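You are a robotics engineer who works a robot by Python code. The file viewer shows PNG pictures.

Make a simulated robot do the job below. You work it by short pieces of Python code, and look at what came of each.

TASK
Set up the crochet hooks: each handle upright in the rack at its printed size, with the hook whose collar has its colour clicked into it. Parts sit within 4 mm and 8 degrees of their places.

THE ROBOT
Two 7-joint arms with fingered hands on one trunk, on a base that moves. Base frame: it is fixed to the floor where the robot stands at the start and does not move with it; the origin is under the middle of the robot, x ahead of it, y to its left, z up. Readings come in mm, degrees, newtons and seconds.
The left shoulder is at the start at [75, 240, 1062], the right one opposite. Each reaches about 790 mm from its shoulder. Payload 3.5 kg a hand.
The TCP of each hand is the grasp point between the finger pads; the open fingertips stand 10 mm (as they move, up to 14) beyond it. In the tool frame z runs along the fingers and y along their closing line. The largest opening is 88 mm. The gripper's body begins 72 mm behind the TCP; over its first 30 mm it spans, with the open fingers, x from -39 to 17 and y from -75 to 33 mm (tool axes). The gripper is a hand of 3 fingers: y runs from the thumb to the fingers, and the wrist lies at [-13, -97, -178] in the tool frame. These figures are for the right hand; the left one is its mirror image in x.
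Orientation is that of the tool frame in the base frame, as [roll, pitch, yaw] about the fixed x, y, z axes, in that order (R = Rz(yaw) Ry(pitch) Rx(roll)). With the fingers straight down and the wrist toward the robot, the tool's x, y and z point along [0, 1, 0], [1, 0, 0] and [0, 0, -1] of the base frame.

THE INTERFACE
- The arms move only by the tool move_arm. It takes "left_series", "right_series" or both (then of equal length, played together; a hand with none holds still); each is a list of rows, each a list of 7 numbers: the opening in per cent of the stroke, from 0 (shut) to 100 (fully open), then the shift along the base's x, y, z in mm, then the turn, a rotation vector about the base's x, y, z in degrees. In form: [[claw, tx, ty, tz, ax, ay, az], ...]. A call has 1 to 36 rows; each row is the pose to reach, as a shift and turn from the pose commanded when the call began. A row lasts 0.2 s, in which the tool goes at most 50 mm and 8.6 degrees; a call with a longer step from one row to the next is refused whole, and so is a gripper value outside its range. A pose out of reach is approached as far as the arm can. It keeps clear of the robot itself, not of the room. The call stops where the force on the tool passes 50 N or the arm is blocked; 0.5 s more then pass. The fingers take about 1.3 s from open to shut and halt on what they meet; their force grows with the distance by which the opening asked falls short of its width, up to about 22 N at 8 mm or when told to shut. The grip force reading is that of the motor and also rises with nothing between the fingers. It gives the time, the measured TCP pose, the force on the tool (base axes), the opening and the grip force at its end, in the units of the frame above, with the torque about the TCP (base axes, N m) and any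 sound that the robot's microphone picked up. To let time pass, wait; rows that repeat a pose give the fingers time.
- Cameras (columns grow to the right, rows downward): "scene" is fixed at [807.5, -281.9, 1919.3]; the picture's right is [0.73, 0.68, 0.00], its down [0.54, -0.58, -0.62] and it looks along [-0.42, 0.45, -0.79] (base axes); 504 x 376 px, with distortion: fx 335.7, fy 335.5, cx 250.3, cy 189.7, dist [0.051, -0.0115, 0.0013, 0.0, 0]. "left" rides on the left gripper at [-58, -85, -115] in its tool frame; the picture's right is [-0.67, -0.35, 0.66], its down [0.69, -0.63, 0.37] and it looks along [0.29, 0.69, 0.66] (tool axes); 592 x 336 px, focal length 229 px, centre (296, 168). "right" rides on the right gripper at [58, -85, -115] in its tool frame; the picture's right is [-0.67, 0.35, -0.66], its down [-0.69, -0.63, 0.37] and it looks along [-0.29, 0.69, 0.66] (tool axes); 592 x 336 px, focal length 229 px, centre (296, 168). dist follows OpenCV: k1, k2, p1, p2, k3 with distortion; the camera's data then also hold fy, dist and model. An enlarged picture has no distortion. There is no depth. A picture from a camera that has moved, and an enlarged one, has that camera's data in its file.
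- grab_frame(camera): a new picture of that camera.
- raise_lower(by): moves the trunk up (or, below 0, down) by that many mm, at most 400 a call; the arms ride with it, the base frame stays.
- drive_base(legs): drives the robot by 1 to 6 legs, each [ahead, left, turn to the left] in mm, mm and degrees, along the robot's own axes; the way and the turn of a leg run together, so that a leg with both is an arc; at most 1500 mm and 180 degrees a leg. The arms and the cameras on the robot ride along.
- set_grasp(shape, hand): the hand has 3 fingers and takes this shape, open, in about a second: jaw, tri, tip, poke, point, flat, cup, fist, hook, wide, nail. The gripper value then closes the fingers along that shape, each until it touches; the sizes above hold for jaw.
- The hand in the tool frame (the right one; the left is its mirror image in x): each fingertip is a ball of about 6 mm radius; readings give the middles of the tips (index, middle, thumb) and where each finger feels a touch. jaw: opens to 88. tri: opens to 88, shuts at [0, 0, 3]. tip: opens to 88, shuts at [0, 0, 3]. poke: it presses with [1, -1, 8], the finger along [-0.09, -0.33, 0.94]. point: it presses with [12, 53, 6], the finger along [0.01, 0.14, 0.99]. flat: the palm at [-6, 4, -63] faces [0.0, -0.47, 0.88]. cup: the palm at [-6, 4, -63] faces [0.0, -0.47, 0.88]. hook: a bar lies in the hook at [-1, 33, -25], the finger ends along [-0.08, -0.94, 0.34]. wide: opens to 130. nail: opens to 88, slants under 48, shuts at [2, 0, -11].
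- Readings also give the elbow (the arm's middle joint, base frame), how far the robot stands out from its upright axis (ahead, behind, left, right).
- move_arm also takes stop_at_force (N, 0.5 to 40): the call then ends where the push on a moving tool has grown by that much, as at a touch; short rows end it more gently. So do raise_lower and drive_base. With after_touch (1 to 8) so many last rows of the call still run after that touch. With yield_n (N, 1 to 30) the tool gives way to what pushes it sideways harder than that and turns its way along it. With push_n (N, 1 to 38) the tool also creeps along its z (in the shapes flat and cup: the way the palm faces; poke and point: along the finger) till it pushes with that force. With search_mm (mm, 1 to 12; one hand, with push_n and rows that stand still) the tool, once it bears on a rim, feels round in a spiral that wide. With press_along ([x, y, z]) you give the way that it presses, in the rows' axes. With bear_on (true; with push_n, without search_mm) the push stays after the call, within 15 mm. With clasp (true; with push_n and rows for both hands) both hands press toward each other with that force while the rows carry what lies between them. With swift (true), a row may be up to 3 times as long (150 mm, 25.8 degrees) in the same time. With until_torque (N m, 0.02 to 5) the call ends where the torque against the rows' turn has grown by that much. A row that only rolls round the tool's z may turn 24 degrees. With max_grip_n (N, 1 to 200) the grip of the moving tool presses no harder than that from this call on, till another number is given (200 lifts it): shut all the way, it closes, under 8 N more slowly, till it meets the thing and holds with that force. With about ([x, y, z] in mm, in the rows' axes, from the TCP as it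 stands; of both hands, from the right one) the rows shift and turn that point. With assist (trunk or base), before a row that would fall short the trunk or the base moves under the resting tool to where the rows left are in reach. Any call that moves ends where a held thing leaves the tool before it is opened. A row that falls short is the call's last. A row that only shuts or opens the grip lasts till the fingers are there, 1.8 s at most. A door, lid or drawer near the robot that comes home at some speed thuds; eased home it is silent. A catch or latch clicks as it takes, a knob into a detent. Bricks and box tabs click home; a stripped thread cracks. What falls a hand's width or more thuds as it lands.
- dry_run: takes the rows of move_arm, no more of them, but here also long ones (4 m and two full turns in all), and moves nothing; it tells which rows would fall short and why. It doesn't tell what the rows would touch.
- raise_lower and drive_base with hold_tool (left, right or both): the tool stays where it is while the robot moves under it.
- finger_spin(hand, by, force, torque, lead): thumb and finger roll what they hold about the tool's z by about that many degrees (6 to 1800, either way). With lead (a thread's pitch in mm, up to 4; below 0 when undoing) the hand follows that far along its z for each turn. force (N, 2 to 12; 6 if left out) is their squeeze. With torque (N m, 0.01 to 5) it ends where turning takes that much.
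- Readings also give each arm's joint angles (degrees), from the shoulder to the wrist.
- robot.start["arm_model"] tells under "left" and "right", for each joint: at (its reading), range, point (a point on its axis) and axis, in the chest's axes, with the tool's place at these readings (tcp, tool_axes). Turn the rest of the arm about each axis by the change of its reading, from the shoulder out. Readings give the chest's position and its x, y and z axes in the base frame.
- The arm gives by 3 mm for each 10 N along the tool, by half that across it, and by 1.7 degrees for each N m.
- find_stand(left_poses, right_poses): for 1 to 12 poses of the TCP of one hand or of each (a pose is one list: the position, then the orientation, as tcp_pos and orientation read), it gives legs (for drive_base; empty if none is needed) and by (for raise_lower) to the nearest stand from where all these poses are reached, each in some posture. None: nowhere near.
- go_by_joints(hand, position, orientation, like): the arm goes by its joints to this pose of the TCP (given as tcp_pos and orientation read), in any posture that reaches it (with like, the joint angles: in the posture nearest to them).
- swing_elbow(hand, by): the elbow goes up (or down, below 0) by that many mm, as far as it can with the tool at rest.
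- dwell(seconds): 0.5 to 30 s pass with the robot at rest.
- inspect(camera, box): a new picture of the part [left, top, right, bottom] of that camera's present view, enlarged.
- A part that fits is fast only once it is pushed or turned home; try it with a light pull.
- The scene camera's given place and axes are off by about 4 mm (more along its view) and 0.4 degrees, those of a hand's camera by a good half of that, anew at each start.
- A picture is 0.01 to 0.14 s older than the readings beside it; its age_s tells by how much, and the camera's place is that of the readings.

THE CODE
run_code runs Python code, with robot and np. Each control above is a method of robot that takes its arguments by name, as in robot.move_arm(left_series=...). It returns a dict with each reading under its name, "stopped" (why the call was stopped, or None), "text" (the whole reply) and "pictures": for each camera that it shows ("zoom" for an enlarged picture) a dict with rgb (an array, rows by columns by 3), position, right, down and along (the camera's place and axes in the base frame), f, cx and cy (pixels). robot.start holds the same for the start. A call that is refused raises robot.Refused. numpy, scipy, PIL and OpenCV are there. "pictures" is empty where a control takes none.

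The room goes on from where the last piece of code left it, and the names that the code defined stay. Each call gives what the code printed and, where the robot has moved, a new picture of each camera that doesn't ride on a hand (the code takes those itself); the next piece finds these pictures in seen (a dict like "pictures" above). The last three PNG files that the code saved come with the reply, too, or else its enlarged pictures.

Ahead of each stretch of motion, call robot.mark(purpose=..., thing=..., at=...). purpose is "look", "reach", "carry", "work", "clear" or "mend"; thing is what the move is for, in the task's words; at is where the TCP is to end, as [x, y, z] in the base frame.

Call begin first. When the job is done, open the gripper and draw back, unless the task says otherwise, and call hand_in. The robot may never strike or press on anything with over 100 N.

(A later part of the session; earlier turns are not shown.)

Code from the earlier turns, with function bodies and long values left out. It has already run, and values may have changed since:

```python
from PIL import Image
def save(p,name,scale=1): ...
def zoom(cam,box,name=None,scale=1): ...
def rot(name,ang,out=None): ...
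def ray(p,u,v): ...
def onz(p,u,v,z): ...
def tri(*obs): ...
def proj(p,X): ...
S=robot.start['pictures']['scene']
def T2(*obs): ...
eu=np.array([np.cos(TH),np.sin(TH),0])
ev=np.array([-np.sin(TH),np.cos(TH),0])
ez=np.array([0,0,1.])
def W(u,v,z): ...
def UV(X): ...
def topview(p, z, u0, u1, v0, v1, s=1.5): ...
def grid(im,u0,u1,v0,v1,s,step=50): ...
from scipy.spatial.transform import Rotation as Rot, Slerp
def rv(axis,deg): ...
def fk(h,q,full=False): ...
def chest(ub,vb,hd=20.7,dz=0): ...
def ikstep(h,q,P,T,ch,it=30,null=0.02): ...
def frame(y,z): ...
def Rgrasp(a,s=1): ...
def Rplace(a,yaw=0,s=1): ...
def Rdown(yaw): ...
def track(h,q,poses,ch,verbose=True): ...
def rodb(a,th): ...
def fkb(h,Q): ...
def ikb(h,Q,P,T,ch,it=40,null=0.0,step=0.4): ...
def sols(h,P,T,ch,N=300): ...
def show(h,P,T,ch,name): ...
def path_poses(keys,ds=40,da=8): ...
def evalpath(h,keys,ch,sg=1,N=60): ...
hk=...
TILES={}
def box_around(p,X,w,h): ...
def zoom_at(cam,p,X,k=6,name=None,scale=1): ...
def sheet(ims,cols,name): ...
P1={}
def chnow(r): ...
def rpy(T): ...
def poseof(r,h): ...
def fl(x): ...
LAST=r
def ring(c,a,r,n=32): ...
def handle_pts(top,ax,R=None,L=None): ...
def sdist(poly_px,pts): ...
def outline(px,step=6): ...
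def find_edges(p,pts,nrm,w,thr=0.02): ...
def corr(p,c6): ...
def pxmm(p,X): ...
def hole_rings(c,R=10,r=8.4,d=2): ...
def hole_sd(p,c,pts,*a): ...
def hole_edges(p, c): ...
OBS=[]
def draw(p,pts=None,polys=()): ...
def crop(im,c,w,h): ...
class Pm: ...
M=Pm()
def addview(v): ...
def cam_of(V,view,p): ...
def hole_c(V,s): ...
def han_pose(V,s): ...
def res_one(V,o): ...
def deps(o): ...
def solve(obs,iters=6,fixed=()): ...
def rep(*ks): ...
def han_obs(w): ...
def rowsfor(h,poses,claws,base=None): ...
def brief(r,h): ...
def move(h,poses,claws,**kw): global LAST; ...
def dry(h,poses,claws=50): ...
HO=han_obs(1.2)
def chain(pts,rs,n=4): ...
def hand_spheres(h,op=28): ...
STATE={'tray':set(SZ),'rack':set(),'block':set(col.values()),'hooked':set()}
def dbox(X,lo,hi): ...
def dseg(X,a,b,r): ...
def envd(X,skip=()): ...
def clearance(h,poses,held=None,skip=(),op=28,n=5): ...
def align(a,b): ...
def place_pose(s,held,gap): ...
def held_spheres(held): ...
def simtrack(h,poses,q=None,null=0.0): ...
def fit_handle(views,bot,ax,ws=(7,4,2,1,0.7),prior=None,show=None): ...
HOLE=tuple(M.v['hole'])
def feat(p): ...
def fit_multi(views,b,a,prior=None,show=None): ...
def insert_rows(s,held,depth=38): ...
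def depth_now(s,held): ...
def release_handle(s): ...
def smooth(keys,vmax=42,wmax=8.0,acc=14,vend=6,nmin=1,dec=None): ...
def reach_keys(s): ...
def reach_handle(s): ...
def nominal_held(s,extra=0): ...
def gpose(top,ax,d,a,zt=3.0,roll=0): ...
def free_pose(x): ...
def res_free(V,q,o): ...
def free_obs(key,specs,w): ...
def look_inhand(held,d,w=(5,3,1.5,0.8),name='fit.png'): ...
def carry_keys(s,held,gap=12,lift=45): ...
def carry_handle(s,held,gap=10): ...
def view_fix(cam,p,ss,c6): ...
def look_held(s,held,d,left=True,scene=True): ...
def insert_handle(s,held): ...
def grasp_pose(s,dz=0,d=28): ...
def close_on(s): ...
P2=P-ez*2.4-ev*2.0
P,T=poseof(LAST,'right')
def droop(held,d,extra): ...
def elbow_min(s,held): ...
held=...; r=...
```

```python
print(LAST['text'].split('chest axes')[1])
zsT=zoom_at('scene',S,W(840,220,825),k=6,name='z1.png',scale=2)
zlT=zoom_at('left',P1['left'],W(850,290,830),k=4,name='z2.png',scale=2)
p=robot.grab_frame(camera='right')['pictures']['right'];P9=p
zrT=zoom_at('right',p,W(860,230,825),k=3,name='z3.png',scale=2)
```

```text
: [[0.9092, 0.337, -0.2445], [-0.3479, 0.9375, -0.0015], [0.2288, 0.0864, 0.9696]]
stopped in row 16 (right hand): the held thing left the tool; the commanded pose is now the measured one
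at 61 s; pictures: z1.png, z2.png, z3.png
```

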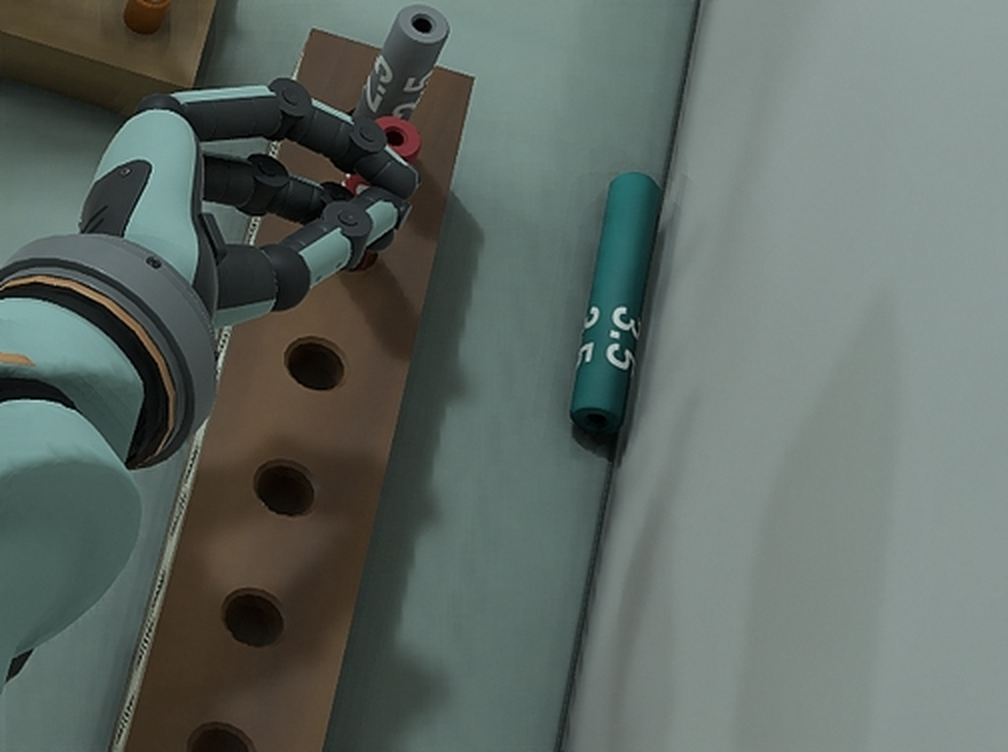

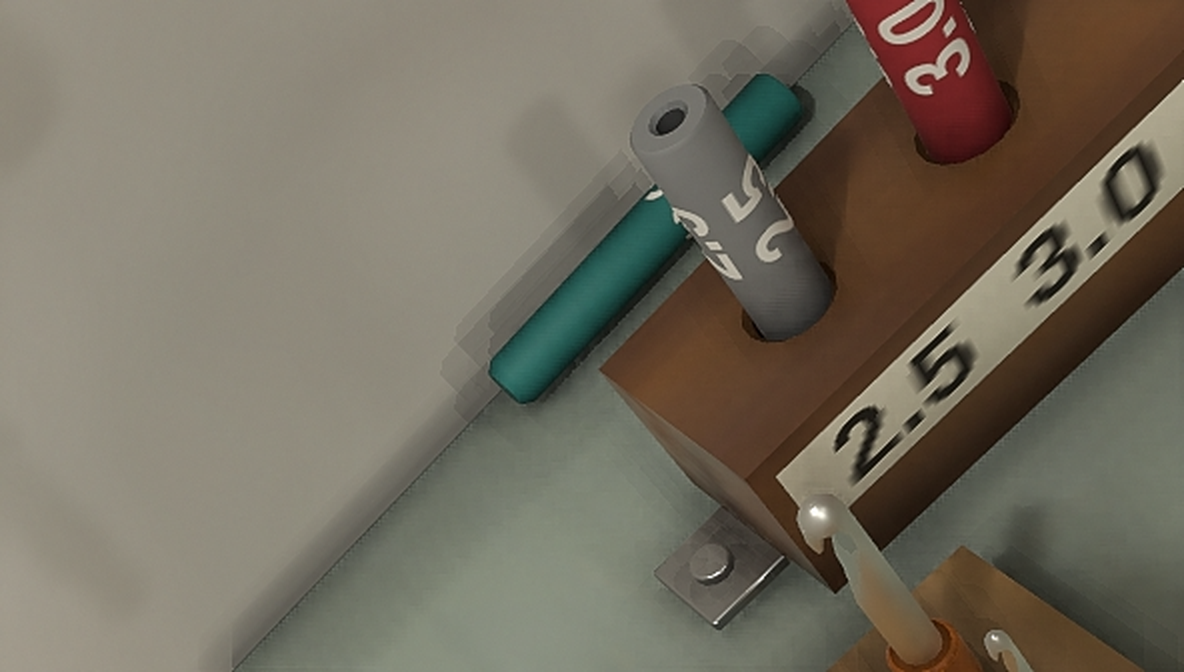

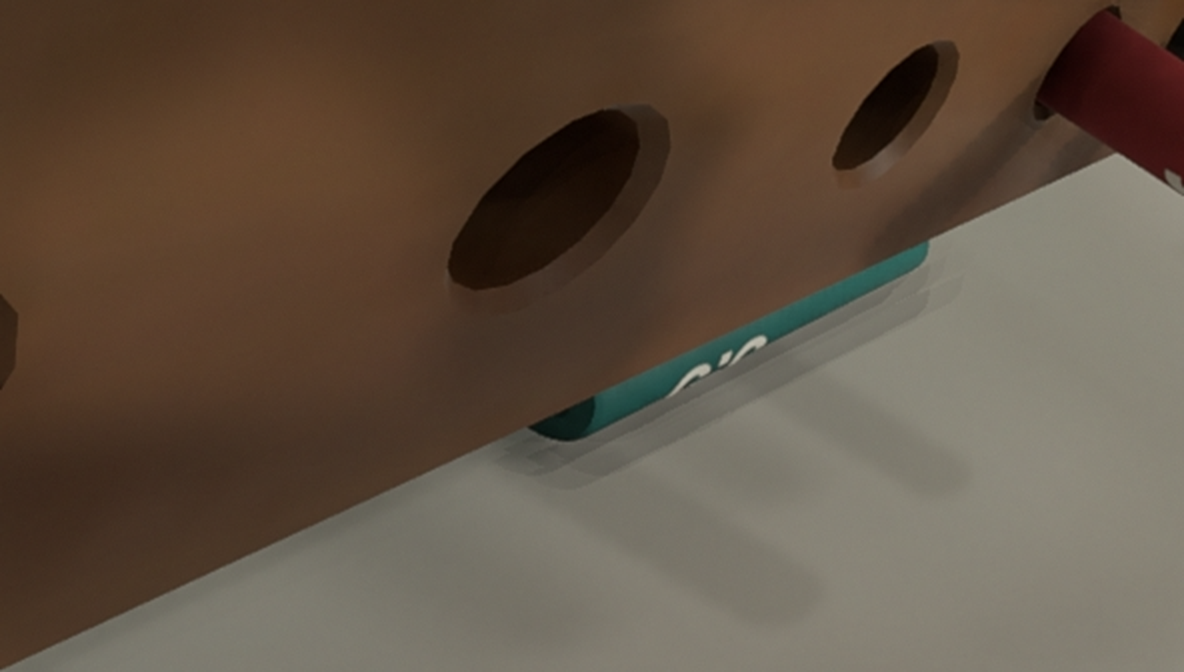

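```python
qs=cam_of(M.v,'s',zsT);ql=cam_of(M.v,'l1',zlT)
b,e=tri((qs,636/2,190/2),(ql,512/2,385/2));t,e2=tri((qs,596/2,418/2),(ql,780/2,95/2));print(UV(b),e,UV(t),e2)
bT,aT=fit_handle([(zsT,qs,[(-10,105)]),(zlT,ql,[(-10,45),(80,105)])],b,(t-b)/np.linalg.norm(t-b),ws=(3,1.5,0.8),show=2.5);print(UV(bT),UV(bT+aT*95))
print('rack corner back-left',*[UV(x) if i==0 else x for i,x in enumerate(tri((qs,475/2,78/2),(ql,600/2,370/2)))])
print('rack corner front-left',*[UV(x) if i==0 else x for i,x in enumerate(tri((qs,312/2,28/2),(ql,750/2,482/2)))])
zt=bT[2]-8
for uv in [(700,0),(612,460),(560,750)]: print('table edge scene',UV(onz(qs,uv[0]/2,uv[1]/2,zt)))
for uv in [(235,668),(480,415),(850,25)]: print('table edge left',UV(onz(ql,uv[0]/2,uv[1]/2,zt)))
print('rack foot',UV(onz(ql,836/2,592/2,zt)))
# finger joints of the right hand, in tool axes
P,T=poseof(LAST,'right')
zl2=zoom_at('left',P1['left'],P-T[:,2]*35,k=3.5,name='z2.png',scale=2)
zr2=zoom('right',[250,110,420,275],'z3.png',2)
```

```text
[861.9 310.8 826.1] [0.1, 0.1] [863.1 218.3 827.7] [0.0, 0.0]
  fit: n [92, 90] med 0.17
[861.2 312.5 828.1] [862.8 217.5 828.5]
rack corner back-left [799.8 301.1 868.9] [0.1, 0.1]
rack corner front-left [747.4 300.9 868.6] [0.5, 0.5]
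table edge scene [871.3 402.4 820.1]
table edge scene [871.5 210.3 820.1]
table edge scene [872.6 104.8 820.1]
table edge left [869.4 416.1 820.1]
table edge left [869.  321.3 820.1]
table edge left [870.4 193.5 820.1]
rack foot [747.4 300.7 820.1]
at 61 s; pictures: fit.png, z2.png, z3.png
```

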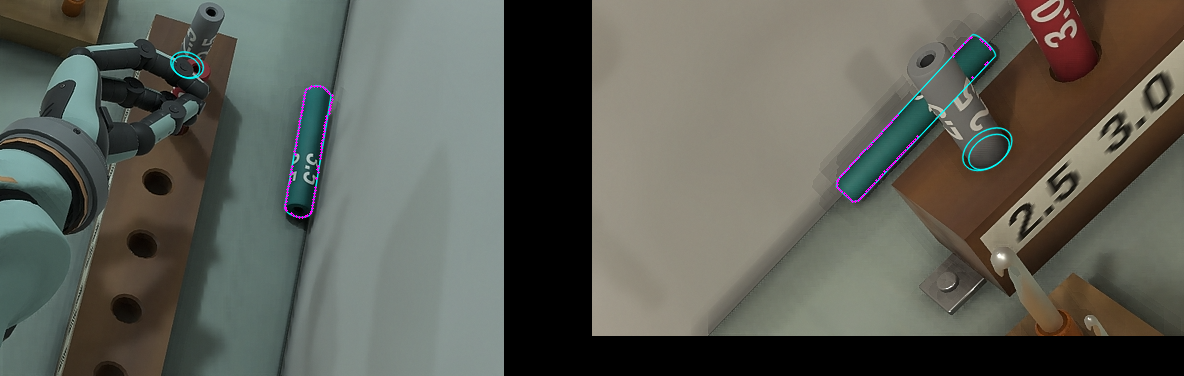

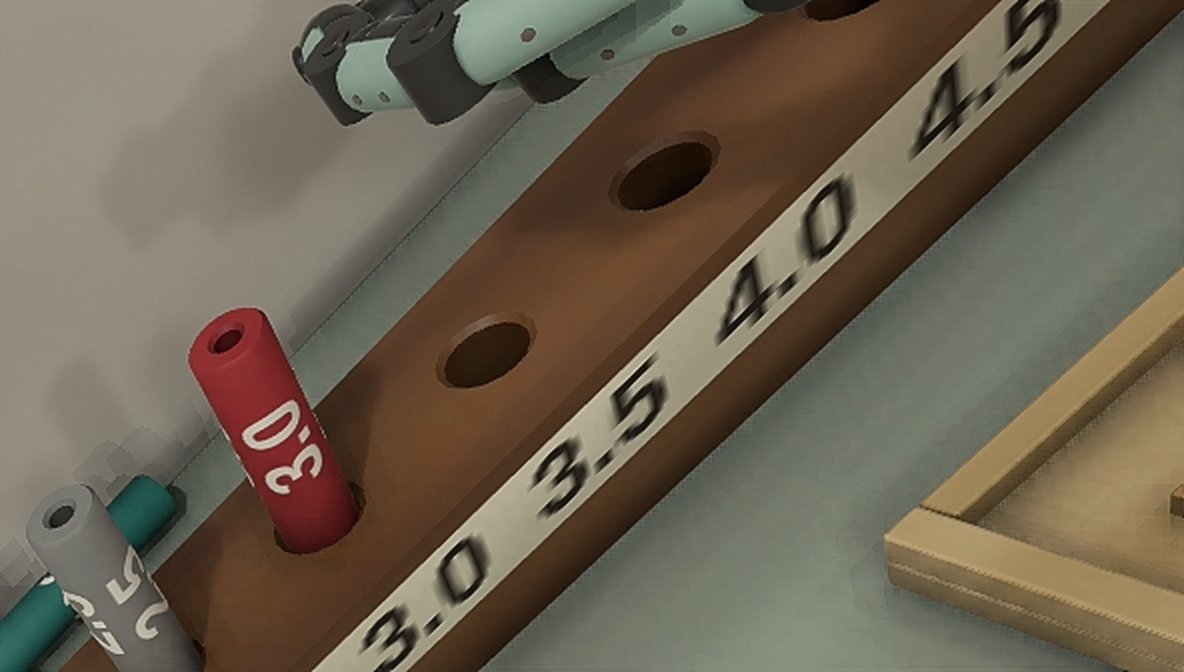

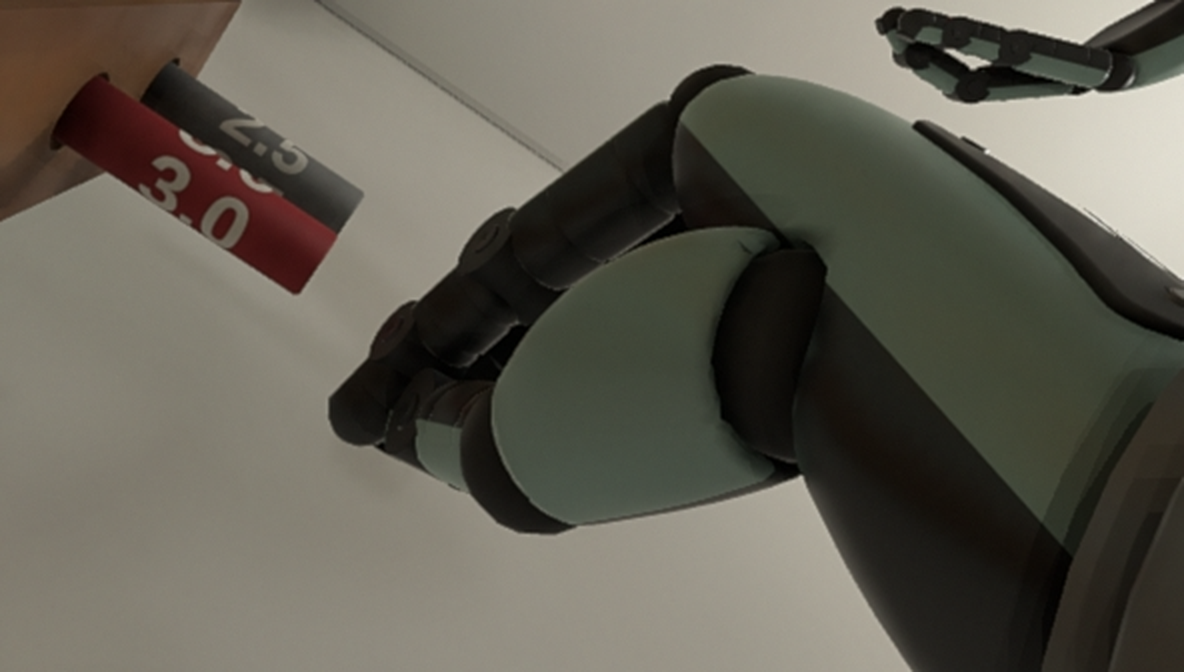

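```python
def envd(X,skip=()):
    D={'table':dbox(X,[484,-310,700],[880,420,820]),'trayfloor':dbox(X,[545,-285,800],[697,166,828]),'wall':870.5-X[:,0],'rack':dbox(X,[747,-180,800],[800,301,870.5]),'block':dbox(X,[508,280,800],[722,390,842]),
       'rimfar':dbox(X,[688,-285,800],[697,166,836]),'rimnear':dbox(X,[548,-285,800],[557,166,836]),'rimL':dbox(X,[545,158,800],[700,166,836]),'rimR':dbox(X,[545,-285,800],[700,-275,836])}
    for s in STATE['tray']: t,a=han_pose(M.v,s); D[f'tray{s}']=dseg(X,UV(t-a*3),UV(t-a*90),8)
    for s in STATE['rack']: c=UV(hole_c(M.v,s)); D[f'rack{s}']=dseg(X,c,c+[0,0,53],8.5)
    for s in STATE['hooked']: c=UV(hole_c(M.v,s)); D[f'hook{s}']=np.minimum(dseg(X,c+[0,0,58],c+[0,0,128],s/2+1),dseg(X,c+[0,0,58],c+[0,0,68],7))
    for k in STATE['block']: D[k]=np.minimum(dseg(X,[*hk[k],840],[*hk[k],910],4),dseg(X,[*hk[k],840],[*hk[k],852],7))
    return {k:v for k,v in D.items() if k not in skip}
PHI=24
TL=rv(ez,-3.4)@frame(-ev,-ez*np.cos(np.radians(PHI))+eu*np.sin(np.radians(PHI)))
PLg=W(858,265,830)
PL,TL0=poseof(LAST,'left');PR,TR0=poseof(LAST,'right')
PLh=PLg+ez*55-eu*16
sl=Slerp([0,1],Rot.from_matrix([TL0,TL]))
psL=smooth([(PL,TL0),(W(740,330,1035),sl(0.6).as_matrix()),(W(820,272,965),sl(0.97).as_matrix()),(PLh,TL)],dec=6,acc=6)
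PRp=W(640,-205,945);TRp=rv(eu,1.5)@Rgrasp(6)
sr=Slerp([0,1],Rot.from_matrix([TR0,TRp]))
psR=smooth([(PR,TR0),(PR+(PRp-PR)*0.35+ez*10-eu*15,sr(0.3).as_matrix()),(PRp,TRp)])
print(len(psL),len(psR))
print(clearance('left',psL,op=108),clearance('left',[(PLg,TL)],op=108,n=9),clearance('right',psR))
print(dry('left',psL+[(PLg,TL)],85));print(dry('right',psR,32))
for o in simtrack('left',psL+[(PLg,TL)])[::4]: print(*o)
```

```text
19 13
[('middle', 'wall', 16, 18), ('thumb', 'wall', 18, 18), ('index', 'rack3.0', 23, 18), ('index', 'rack2.5', 25, 18), ('palm', 'rack2.5', 27, 18)] [('index', 'table', -1, 0), ('middle', 'wall', 0, 0), ('thumb', 'wall', 2, 0), ('thumb', 'table', 2, 0), ('middle', 'table', 4, 0), ('wrist', 'wall', 11, 0), ('index', 'wall', 13, 0), ('palm', 'wall', 17, 0), ('index', 'rack', 20, 0)] [('index', 'rack3.0', 37, 0), ('middle', 'rack3.0', 42, 0), ('cam', 'rack', 55, 0), ('thumb', 'rack3.0', 66, 0), ('index', 'rack', 72, 0)]
every row is in reach
left fingertips at the last pose, as now bent (base frame): [[719.0, 502.0, 829.0], [732.0, 505.0, 834.0], [694.0, 598.0, 832.0]]
every row is in reach
right fingertips at the last pose, as now bent (base frame): [[668.0, 29.0, 944.0], [678.0, 43.0, 940.0], [674.0, 37.0, 944.0]]
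[ -19.   91.   72.  128.  130. -106.   68.] [ 286.  565. 1096.] 0.0
[-13.  99.  57. 121. 124. -86.  41.] [ 317.  559. 1123.] 0.0
[-18. 119.  41. 105. 139. -53. -16.] [ 370.  520. 1200.] 0.0
[-51. 136.  64.  84. 162. -55. -66.] [ 455.  473. 1197.] 9.6
[-64. 145.  74.  71. 162. -55. -86.] [ 497.  446. 1169.] 79.8
at 61 s; pictures: scene
```

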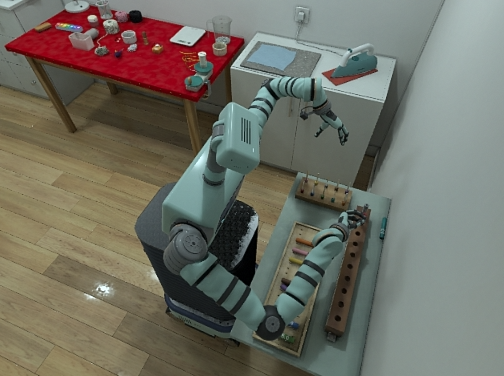

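```python
robot.mark(purpose='mend',thing='handle 3.5',at=fl(PLg))
r=robot.set_grasp(shape='wide',hand='left');LAST=r;print(r['left_fingertips'],r['left_grip_width'])
psRr=psR+[psR[-1]]*(len(psL)-len(psR))
r=robot.move_arm(left_series=rowsfor('left',psL,[84]*len(psL)),right_series=rowsfor('right',psRr,[32]*len(psL)));LAST=r
brief(r,'left');brief(r,'right');print(r['left_fingertips'],r['left_grip_width'])
pl=robot.grab_frame(camera='left')['pictures']['left'];save(pl,'left.png',2)
zs=zoom_at('scene',S,W(830,265,880),k=5,name='z1.png',scale=2)
pr=robot.grab_frame(camera='right')['pictures']['right']
zr=zoom_at('right',pr,W(830,265,900),k=4,name='z2.png',scale=1.5)
```

```text
[[-5.4, 68.5, -10.8], [8.6, 68.9, -10.6], [0.9, -69.8, -11.9]] 128.2
 t 67.6 stop None uvz [840.8 264.  888.8] F [-0.1  0.6 -0.6] w 110.9 g 0.0 q [ 59.  49. -13.  82. 115. -99. -44.] elb [528. 438. 950.]
   > left joints allow a turn about the tool's z of: [190.0, -230.0]
   > right joints allow a turn about the tool's z of: [40.0, -300.0]
 t 67.6 stop None uvz [ 639.5 -207.3  944.6] F [-0.6 -0.2 -0.7] w 26.7 g 0.0 q [ 63.  85. -36. 113. -80.  89. 107.] elb [ 443. -485. 1075.]
   > left joints allow a turn about the tool's z of: [190.0, -230.0]
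   > right joints allow a turn about the tool's z of: [40.0, -300.0]
[[-4.8, 60.1, -4.9], [9.3, 60.5, -3.0], [0.7, -60.9, -5.6]] 110.9
at 68 s; pictures: scene, left.png, z1.png, z2.png
```

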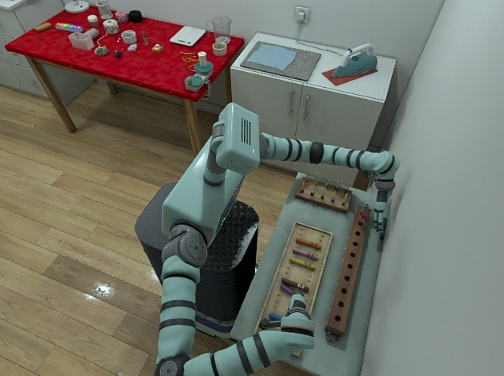

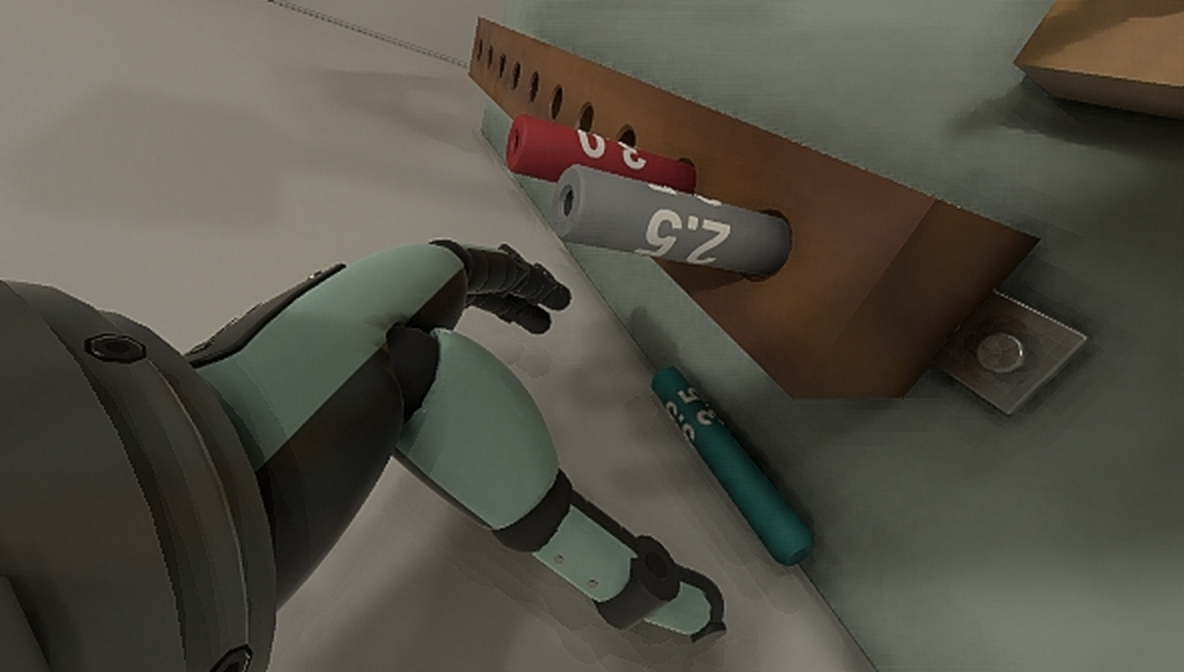

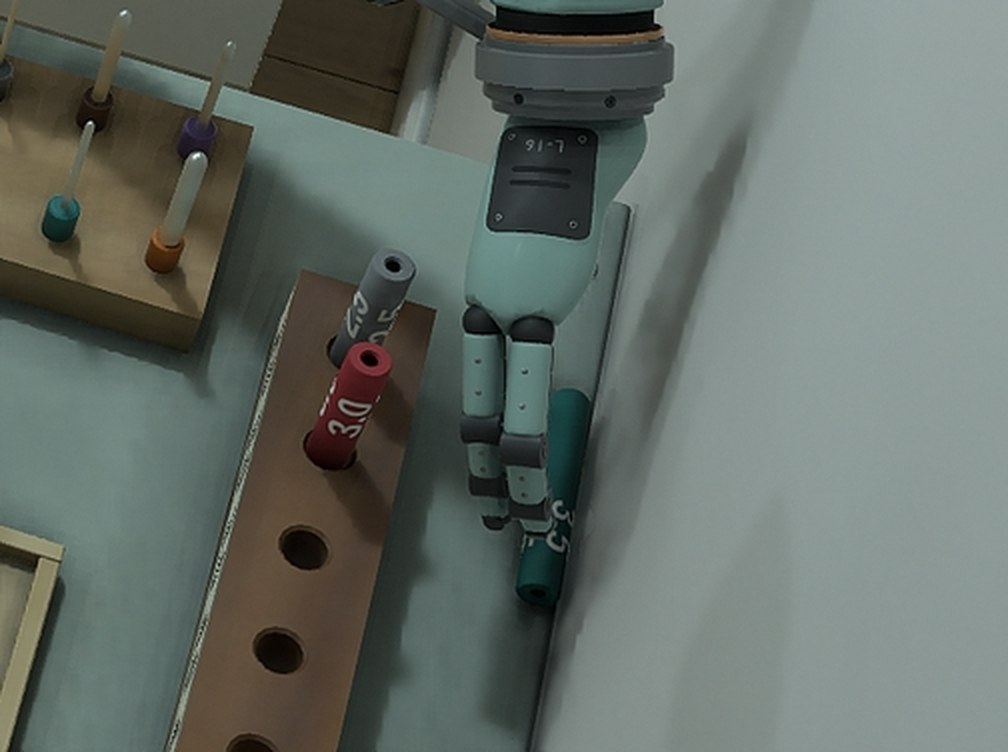

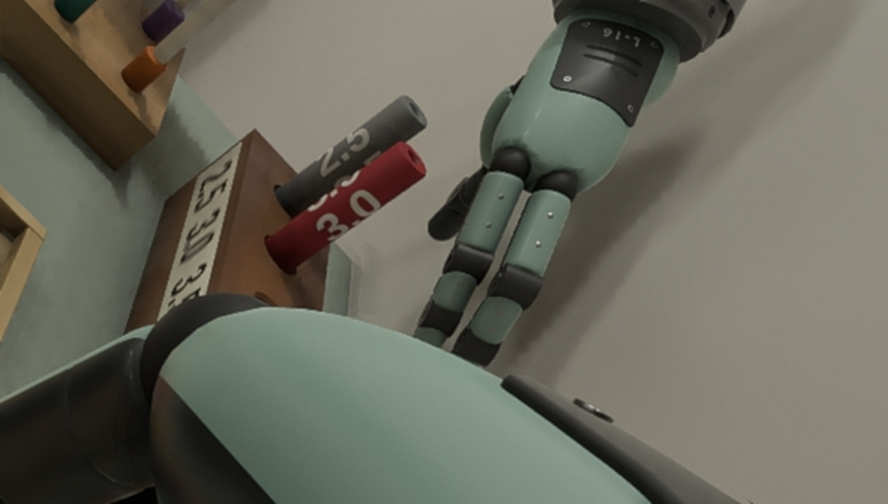

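```python
ch=chnow(LAST)
for nm,Pq in (('hover',poseof(LAST,'left')[0]),('grasp',W(860,265,827))):
    Q,el,mg=sols('left',Pq,TL,ch);m=(Q[:,5]<0)&(Q[:,4]>0)&(Q[:,0]>0);Q,el,mg=Q[m],el[m],mg[m];o=np.argsort(el[:,2]);print(nm)
    for i in o[::max(1,len(o)//7)]: print('  ',Q[i].round(0),UV(el[i]).round(0),mg[i].round(0))
print(simtrack('left',[(W(860,265,827),TL)]))
def arm_clear(h,q=None):
    ch=chnow(LAST);p,T,pts,_=fk(h,q if q is not None else LAST[h+'_joint angles'],True);pts=ch[0]+pts@ch[1].T
    s=np.array(chain([pts[2],pts[3],pts[5]],[55,58,45],8));X=np.c_[s[:,:3]@eu,s[:,:3]@ev,s[:,2]]
    return sorted([(round((d-s[:,3]).min()),k) for k,d in envd(X).items()])[:3]
print(arm_clear('left'))
```

```text
hover
   [  66.   10.   36.   81.  103. -162.  -26.] [565. 269. 899.] 2.0
   [  66.   10.   36.   81.  103. -162.  -26.] [565. 269. 899.] 2.0
   [  58.   38.   -0.   80.  110. -114.  -41.] [537. 399. 917.] 50.0
   [ 61.  54. -23.  81. 119. -91. -49.] [526. 453. 972.] 45.0
   [  96.   -6.   87.   82.   43. -162.  -67.] [ 594.  157. 1005.] 2.0
   [ 109.   -4.  109.   82.    3. -139.  -98.] [ 599.  147. 1069.] 19.0
   [ 92.  73. -81.  82. 146. -56. -73.] [ 525.  475. 1102.] 18.0
   [ 107.   72. -105.   82.  162.  -48.  -87.] [ 530.  460. 1145.] 2.0
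grasp
   [  62.   13.   31.   72.   85. -135.  -51.] [552. 288. 883.] 29.0
   [  70.    3.   52.   72.   70. -146.  -57.] [567. 232. 904.] 18.0
   [  71.    2.   53.   72.   69. -146.  -58.] [568. 229. 906.] 18.0
   [ 57.  42. -13.  72. 108. -95. -56.] [531. 413. 923.] 56.0
   [ 62.  53. -33.  72. 118. -79. -62.] [531. 445. 967.] 46.0
   [ 71.  61. -54.  72. 130. -66. -69.] [ 534.  460. 1014.] 34.0
   [ 84.  66. -78.  73. 145. -54. -81.] [ 542.  459. 1062.] 19.0
   [  96.   66. -100.   73.  162.  -47.  -93.] [ 551.  448. 1100.] 2.0
[(array([ 57.,  42., -13.,  72., 108., -96., -56.]), array([531., 413., 923.]), np.float64(0.0))]
[(17, 'pink'), (23, 'yellow'), (30, 'grey')]
at 68 s; pictures: none, as the robot has not moved
```

```python
r=robot.swing_elbow(hand='left',by=90);LAST=r;brief(r,'left');print(arm_clear('left'))
pl=robot.grab_frame(camera='left')['pictures']['left']
zl=zoom_at('left',pl,bT+aT*47,k=2.6);ql=corr(zl,M.v['cl'])
zk=zoom_at('left',pl,hole_c(M.v,2.5)+ez*25,k=3);qk=corr(zk,M.v['cl'])
P,T=poseof(LAST,'left')
sheet([draw(zl,None,[proj(ql,handle_pts(bT+aT*95,aT))]),draw(zk,None,[proj(qk,handle_pts(hole_c(M.v,s)+ez*57.6,ez,L=57.6)) for s in (2.5,3.0)]+[proj(qk,x) for s in (2.5,3.5) for x in hole_rings(hole_c(M.v,s),*HOLE)])],2,'fit.png')
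Image.open('fit.png').resize((1776,504),Image.LANCZOS).save('fit.png')
b2,a2=fit_handle([(zsT,cam_of(M.v,'s',zsT),[(-10,105)]),(zl,ql,[(-10,105)])],bT,aT,ws=(3,1.5,0.8));print(UV(b2),UV(b2+a2*95))
```

```text
t 68.9 stop None uvz [841.  264.3 888.6] F [-0.2 -0.3  0. ] w 110.9 g 0.2 q [ 73.  68. -50.  83. 130. -70. -59.] elb [ 519.  485. 1038.]
[(42, 'wall'), (94, 'purple'), (95, 'brown')]
  fit: n [88, 136] med 0.08
[861.4 314.  825.9] [863.2 219.  826.2]
at 69 s; pictures: scene, fit.png
```

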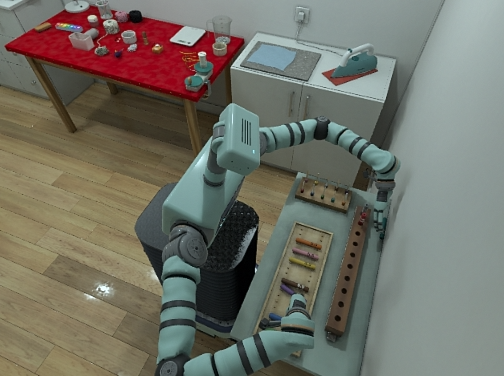

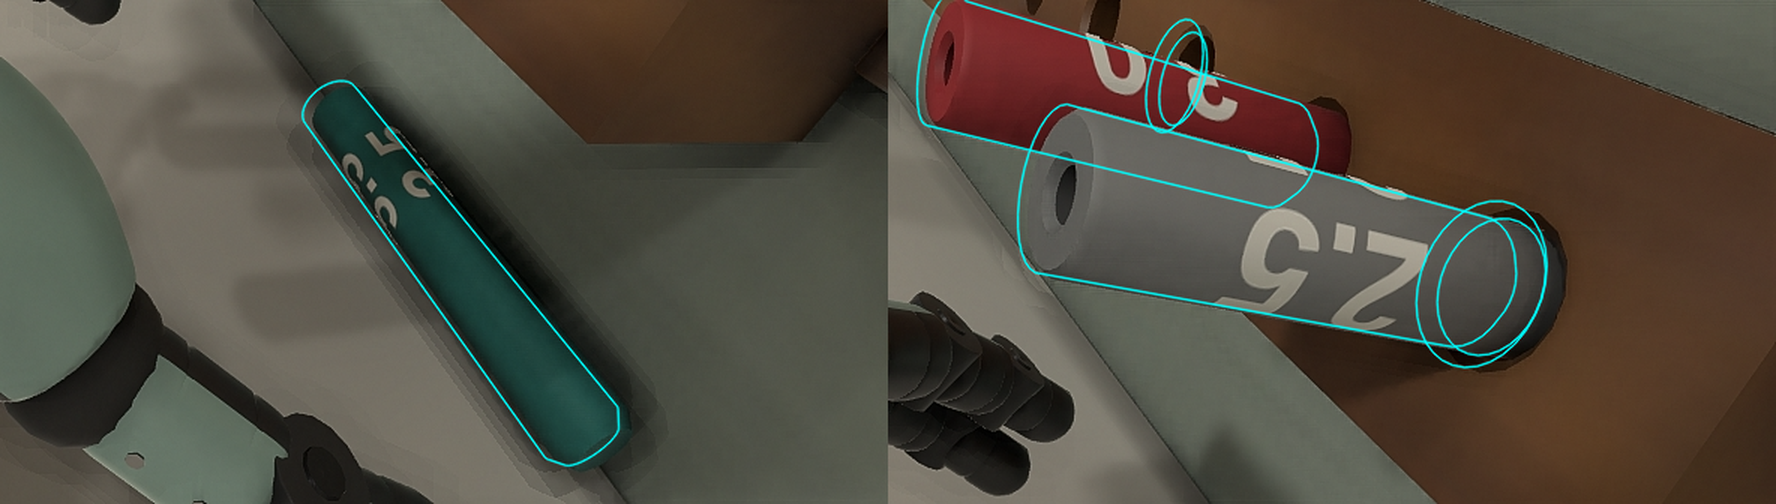

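```python
addview('l2');addview('r9')
for k in M.v:
    if k[0]=='v' and k!='vs': M.sg[k][:]=[.55]*3+[.14]*3
def stand_pose(x): a=W(x[3]/57.3,x[4]/57.3,1);a/=np.linalg.norm(a);return W(*x[:3])-a*95,a
_fp=free_pose
def free_pose(x):
    if len(x)==6: return stand_pose(x)
    b=W(*x[:3]);a=rv(ez,x[3])@rv(ev,-x[4])@eu;return b,a
M.add('teal',[861.3,313.2,827,-89,0],[5,5,5,3,0.1])
for s in (2.5,3.0): M.add(f'st{s}',[*UV(hole_c(M.v,s)+ez*57),0,0,0],[2,2,3,1,1,.01])
zk9=zoom_at('scene',S,hole_c(M.v,2.5)+ez*25,k=8)
HX=[]
for s in (4.0,4.5,5.0):
    p=zoom_at('left',pl,hole_c(M.v,s),k=6);TILES['l2_hole',s]=p
def hole_obs(view,s,p,w):
    c=hole_c(M.v,s);q=cam_of(M.v,view,p);kk=pxmm(q,c);o,i=[proj(q,a) for a in hole_rings(c,*HOLE)]
    pi,ni=outline(i,kk*1.0);m=sdist(o,pi)<0;po,no=outline(o,kk*1.0);m2=sdist(i,po)<0
    e=find_edges(p,np.r_[pi[m],po[m2]],np.r_[ni[m],no[m2]],max(3,kk*w),0.006);return [('hole',view,s,p,e)] if len(e)>8 else []
HO0=list(HO)
for w in (3.5,2,1.0):
    FX=free_obs('teal',[('s',zsT,[(-10,105)]),('l1',zlT,[(-10,45),(80,105)]),('l2',zl,[(-10,105)])],w)
    FX+=free_obs('st2.5',[('l1',zlT,[(45,105)]),('l2',zk,[(45,105)]),('s',zk9,[(70,105)])],w)+free_obs('st3.0',[('l1',zlT,[(45,105)]),('l2',zk,[(85,105)]),('s',zk9,[(45,105)])],w)
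    HX=hole_obs('l2',4.5,TILES['l2_hole',4.5],w)+hole_obs('l2',5.0,TILES['l2_hole',5.0],w)
    H2=[x for o in OBS for x in hole_obs(o[1],o[2],o[3],0.9)]
    tot=solve(H2+HO0+FX+HX,3,fixed=('red','pur','bro','yel','vr7','vr8','h4.5','h3.0','h3.5') if False else ('red','pur','bro','yel','vr7','vr8'))
print(tot[-len(FX+HX):].round(2));rep('cs','cl','cr','rack','hole','han','teal','st2.5','st3.0','vl1','vl2','vr6','h4.5')
b,a=free_pose(M.v['teal']);print(UV(b),UV(b+a*95))
```

```text
[0.4 0.5 0.3 0.4 0.3 0.2 0.2 0.2 0.3 0.2 0.1]
cs [ -1.99  -1.38 -10.03   0.15  -0.07   0.03] +- [0.9  1.29 1.13 0.06 0.04 0.07]
cl [ 1.23  1.19 -2.16  0.05 -0.11  0.17] +- [0.6  0.53 0.63 0.1  0.09 0.09]
cr [ 0.09 -1.67 -2.38 -0.09  0.13  0.14] +- [0.54 0.43 0.46 0.08 0.09 0.08]
rack [773.5  268.16 869.97   0.21  46.03] +- [0.39 0.44 0.54 0.06 0.04]
hole [10.09  8.41  1.76] +- [0.05 0.03 0.07]
han [835.58   7.94  94.61] +- [0.54 0.03 0.15]
teal [861.7  313.35 827.34 -88.91   0.01] +- [0.48 0.54 0.62 0.19 0.1 ]
st2.5 [773.57 267.88 927.96   0.05  -0.06   0.  ] +- [0.4  0.45 0.56 0.36 0.38 0.01]
st3.0 [773.28 222.67 928.24  -0.44  -0.42   0.  ] +- [0.4  0.47 0.55 0.39 0.43 0.01]
vl1 [ 0.29 -0.04  0.01 -0.09  0.06  0.03] +- [0.47 0.48 0.48 0.1  0.1  0.09]
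vl2 [-0.39  0.11  0.14  0.07 -0.15  0.05] +- [0.46 0.45 0.44 0.1  0.1  0.1 ]
vr6 [-0.55  0.14 -0.49 -0.03 -0.09 -0.  ] +- [0.48 0.49 0.5  0.12 0.12 0.14]
h4.5 [ 669.67 -122.58    0.54] +- [0.48 0.46 0.23]
[861.7 313.4 827.3] [863.5 218.4 827.4]
at 69 s; pictures: 267_zoom.png, 268_zoom.png, 269_zoom.png
```

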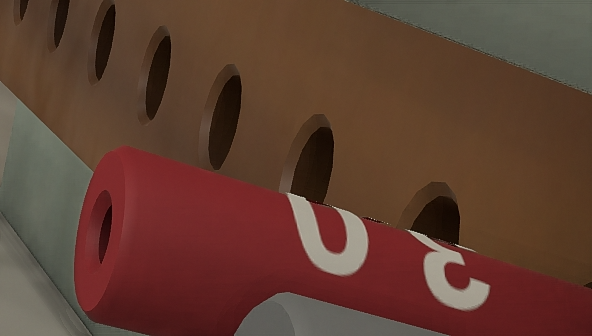

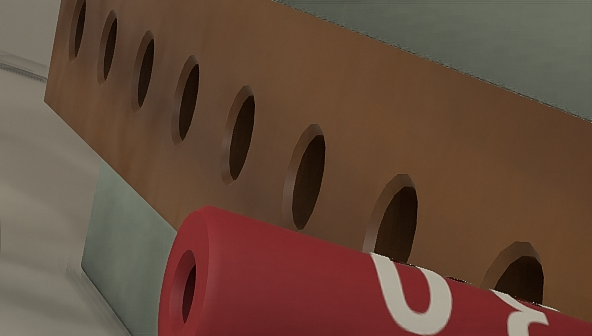

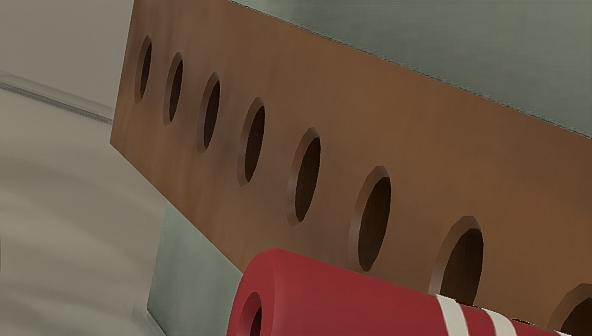

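```python
HOLE=tuple(M.v['hole'])
OVR={4.5:M.v['pur'].copy()}
def han_pose(V,s):
    if s in OVR and V is M.v and not globals().get('IN_BA'):
        b,a=free_pose(OVR[s]);return b+a*95,a
    u,v,a=V[f'h{s}'];return W(u,v,V['han'][0]),rv(ez,a)@eu
TL=rv(eu,-0.8)@rv(ez,-3.3)@frame(-ev,-ez*np.cos(np.radians(PHI))+eu*np.sin(np.radians(PHI)))
PLg=W(857.0,266,829.0)
for nm,t in (('index',[-4.9,53,0.5]),('middle',[8.9,53,1.5]),('thumb',[0.4,-54,-0.3])): print(nm,UV(PLg+TL@t))
P,T=poseof(LAST,'left')
ps=smooth([(P,T),(PLg+ez*22-eu*4,TL),(PLg+ez*8-eu*1,TL),(PLg,TL)],vmax=7,vend=2,dec=1.5)
print(len(ps),dry('left',ps,79),arm_clear('left',simtrack('left',ps)[-1][0]))
r=move('left',ps,79,stop_at_force=2.5);print(r['left_fingertips'],arm_clear('left'))
P,T=poseof(LAST,'left')
for t in r['left_fingertips']: print(UV(P+T@t))
pl=robot.grab_frame(camera='left')['pictures']['left']
zl=zoom_at('left',pl,W(858,275,832),k=2.0,name='z1.png',scale=2)
zs=zoom_at('scene',S,W(850,240,840),k=9,name='z2.png',scale=1.6)
```

```text
index [849.7 213.3 827.3]
middle [862.7 212.6 832. ]
thumb [860.4 319.9 828.7]
11 every row is in reach
left fingertips at the last pose, as now bent (base frame): [[719.0, 493.0, 832.0], [733.0, 496.0, 835.0], [687.0, 609.0, 832.0]] [(23, 'wall'), (42, 'purple'), (47, 'brown')]
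 t 71.9 stop None uvz [856.4 266.2 828.5] F [-1.9 -0.2 -0.1] w 103.3 g 0.1 q [ 68.  62. -49.  76. 128. -68. -67.] elb [ 529.  467. 1008.]
   > left joints allow a turn about the tool's z of: [180.0, -40.0]
[[-4.7, 57.4, -2.0], [9.5, 57.0, -1.2], [0.2, -57.7, -3.5]] [(27, 'wall'), (44, 'purple'), (49, 'brown')]
[847.9 209.2 829. ]
[861.2 208.9 834.1]
[858.5 323.9 831.1]
at 72 s; pictures: scene, z1.png, z2.png
```

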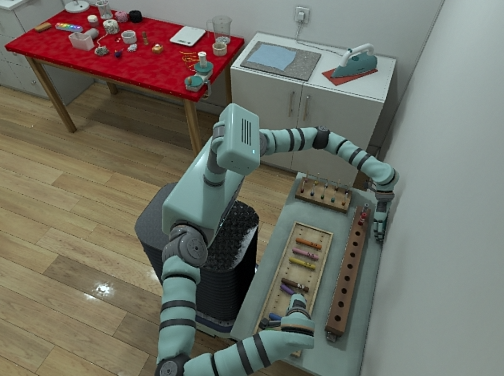

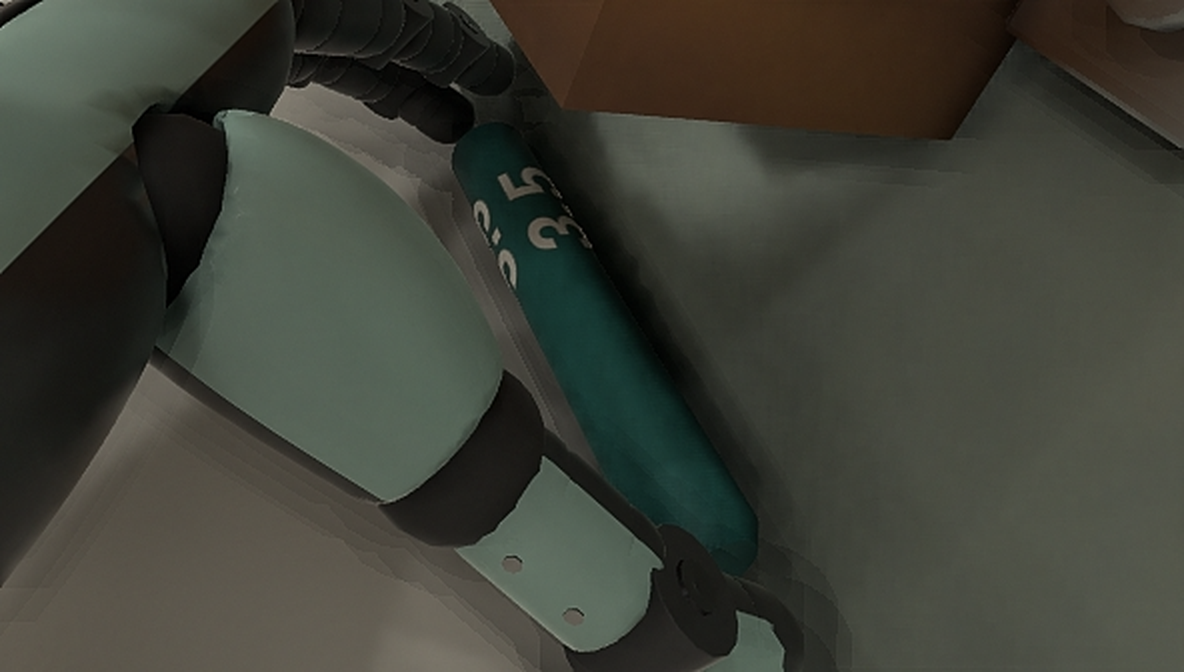

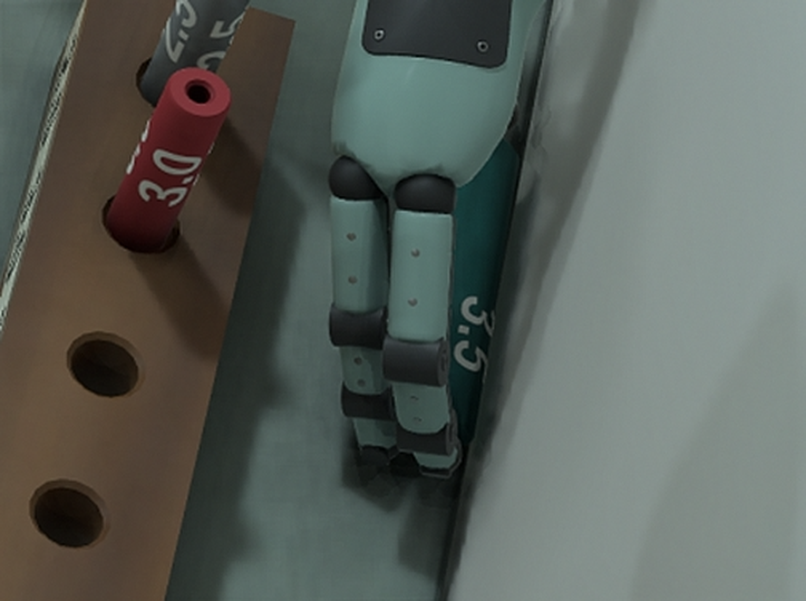

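```python
P,T=poseof(LAST,'left')
r=move('left',[(P,T)]*4,0,max_grip_n=6);print(r['left_fingertips'])
P,T=poseof(LAST,'left')
for t in r['left_fingertips']: print(UV(P+T@t))
for t in (r.get('left_touch') or []): 
    if t is not None and len(t)==3: print('touch',UV(P+T@t))
pl=robot.grab_frame(camera='left')['pictures']['left']
zl=zoom_at('left',pl,W(858,285,832),k=1.8,name='z1.png',scale=2)
zs=zoom_at('scene',S,W(850,240,840),k=9,name='z2.png',scale=1.6)
```

```text
t 73.6 stop None uvz [855.8 265.  830.9] F [-1.6 -0.9  3.1] w 83.8 g 0.0 q [ 68.  62. -49.  76. 128. -68. -67.] elb [ 529.  467. 1008.]
   > left_mean force: [0.1, -0.29, 1.25]
   > left_touch: [[-6.8, 39.5, 9.5], [8.3, 49.6, 0.9], [-0.4, -45.5, -4.1]]
   > right_mean force: [0.08, -0.03, -0.07]
   > left joints allow a turn about the tool's z of: [180.0, -40.0]
[[-3.4, 38.3, 2.4], [9.4, 53.5, 1.9], [0.0, -52.7, 0.2]]
[851.5 226.8 828. ]
[862.  211.1 833.9]
[859.  317.6 829.8]
touch [851.2 225.5 820.1]
touch [860.9 215.1 834.3]
touch [856.4 310.6 833.7]
at 74 s; pictures: scene, z1.png, z2.png
```

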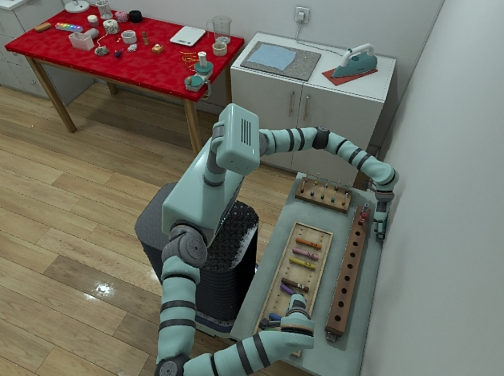

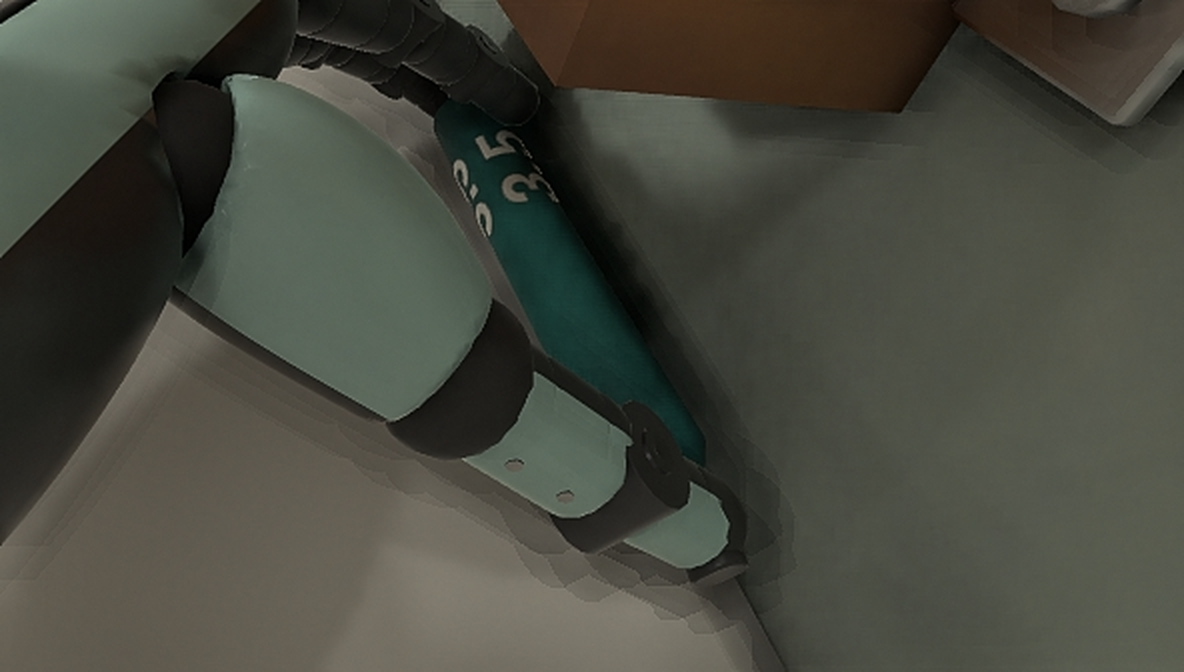

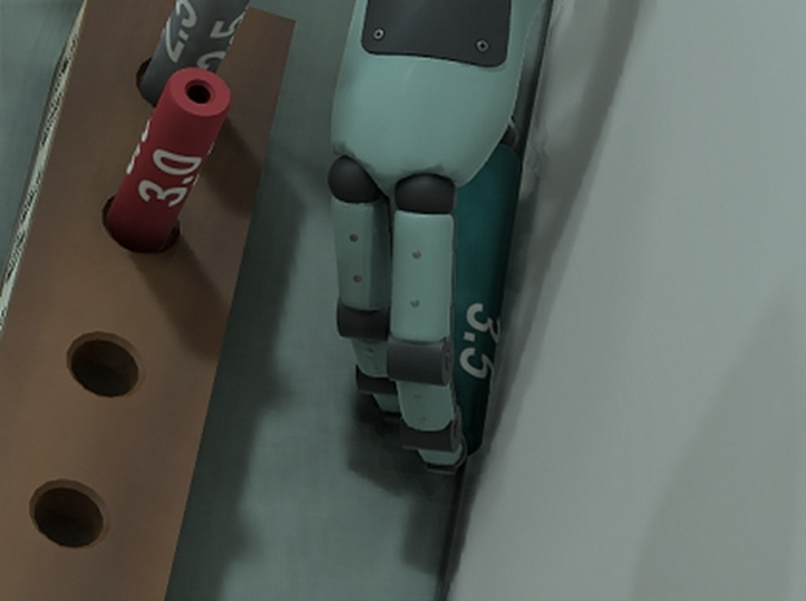

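```python
def fit_teal(b,a):
    pl=robot.grab_frame(camera='left')['pictures']['left']
    zl=zoom_at('left',pl,b+a*40,k=1.8);zs=zoom_at('scene',S,b+a*45,k=9)
    b,a=fit_handle([(zl,corr(zl,M.v['cl']),[(18,88)]),(zs,cam_of(M.v,'s',zs),[(-10,105)])],b,a,ws=(3,1.5,0.8),show=2.5)
    print('  teal',UV(b),UV(b+a*95));return b,a
b,a=free_pose(M.v['teal']);b,a=fit_teal(b-ev*2+eu,a)
def contacts(h):
    P,T=poseof(LAST,h);print('  tips',LAST[h+'_fingertips'],[UV(P+T@t) for t in LAST[h+'_fingertips']])
    print('  touch',[UV(P+T@np.array(t,float)) if t is not None and not isinstance(t,str) and len(t)==3 else None for t in (LAST.get(h+'_touch') or [])])
P,T=poseof(LAST,'left')
r=move('left',[(P-ez*1.0+eu*0.8,T)]*3,69.5);contacts('left')
b,a=fit_teal(b,a)
```

```text
fit: n [48, 85] med 0.15
  teal [862.4 308.7 829.8] [865.7 213.8 827.6]
 t 74.7 stop None uvz [857.4 266.9 828.8] F [ 0.2 -0.3  1.7] w 90.7 g 2.3 q [ 68.  62. -49.  75. 128. -68. -67.] elb [ 529.  465. 1002.]
   > left_mean force: [-0.15, -0.2, 0.87]
   > left_touch: [[-7.2, 50.0, 6.7], [9.4, 49.2, 1.2], [0.0, -44.9, -4.7]]
   > right_mean force: [0.01, 0.05, -0.25]
   > left joints allow a turn about the tool's z of: [180.0, -40.0]
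  tips [[-4.4, 49.0, 2.8], [9.3, 53.2, 2.5], [0.1, -51.5, 0.4]] [array([851.7, 218.1, 825. ]), array([863.8, 213.2, 830.9]), array([860.6, 318.3, 827.9])]
  touch [array([850.7, 217.1, 820.3]), array([863.6, 217.3, 832.1]), array([858. , 311.8, 832.6])]
  fit: n [43, 80] med 0.16
  teal [862.6 308.  830.3] [865.7 213.  828.4]
at 75 s; pictures: scene, fit.png
```

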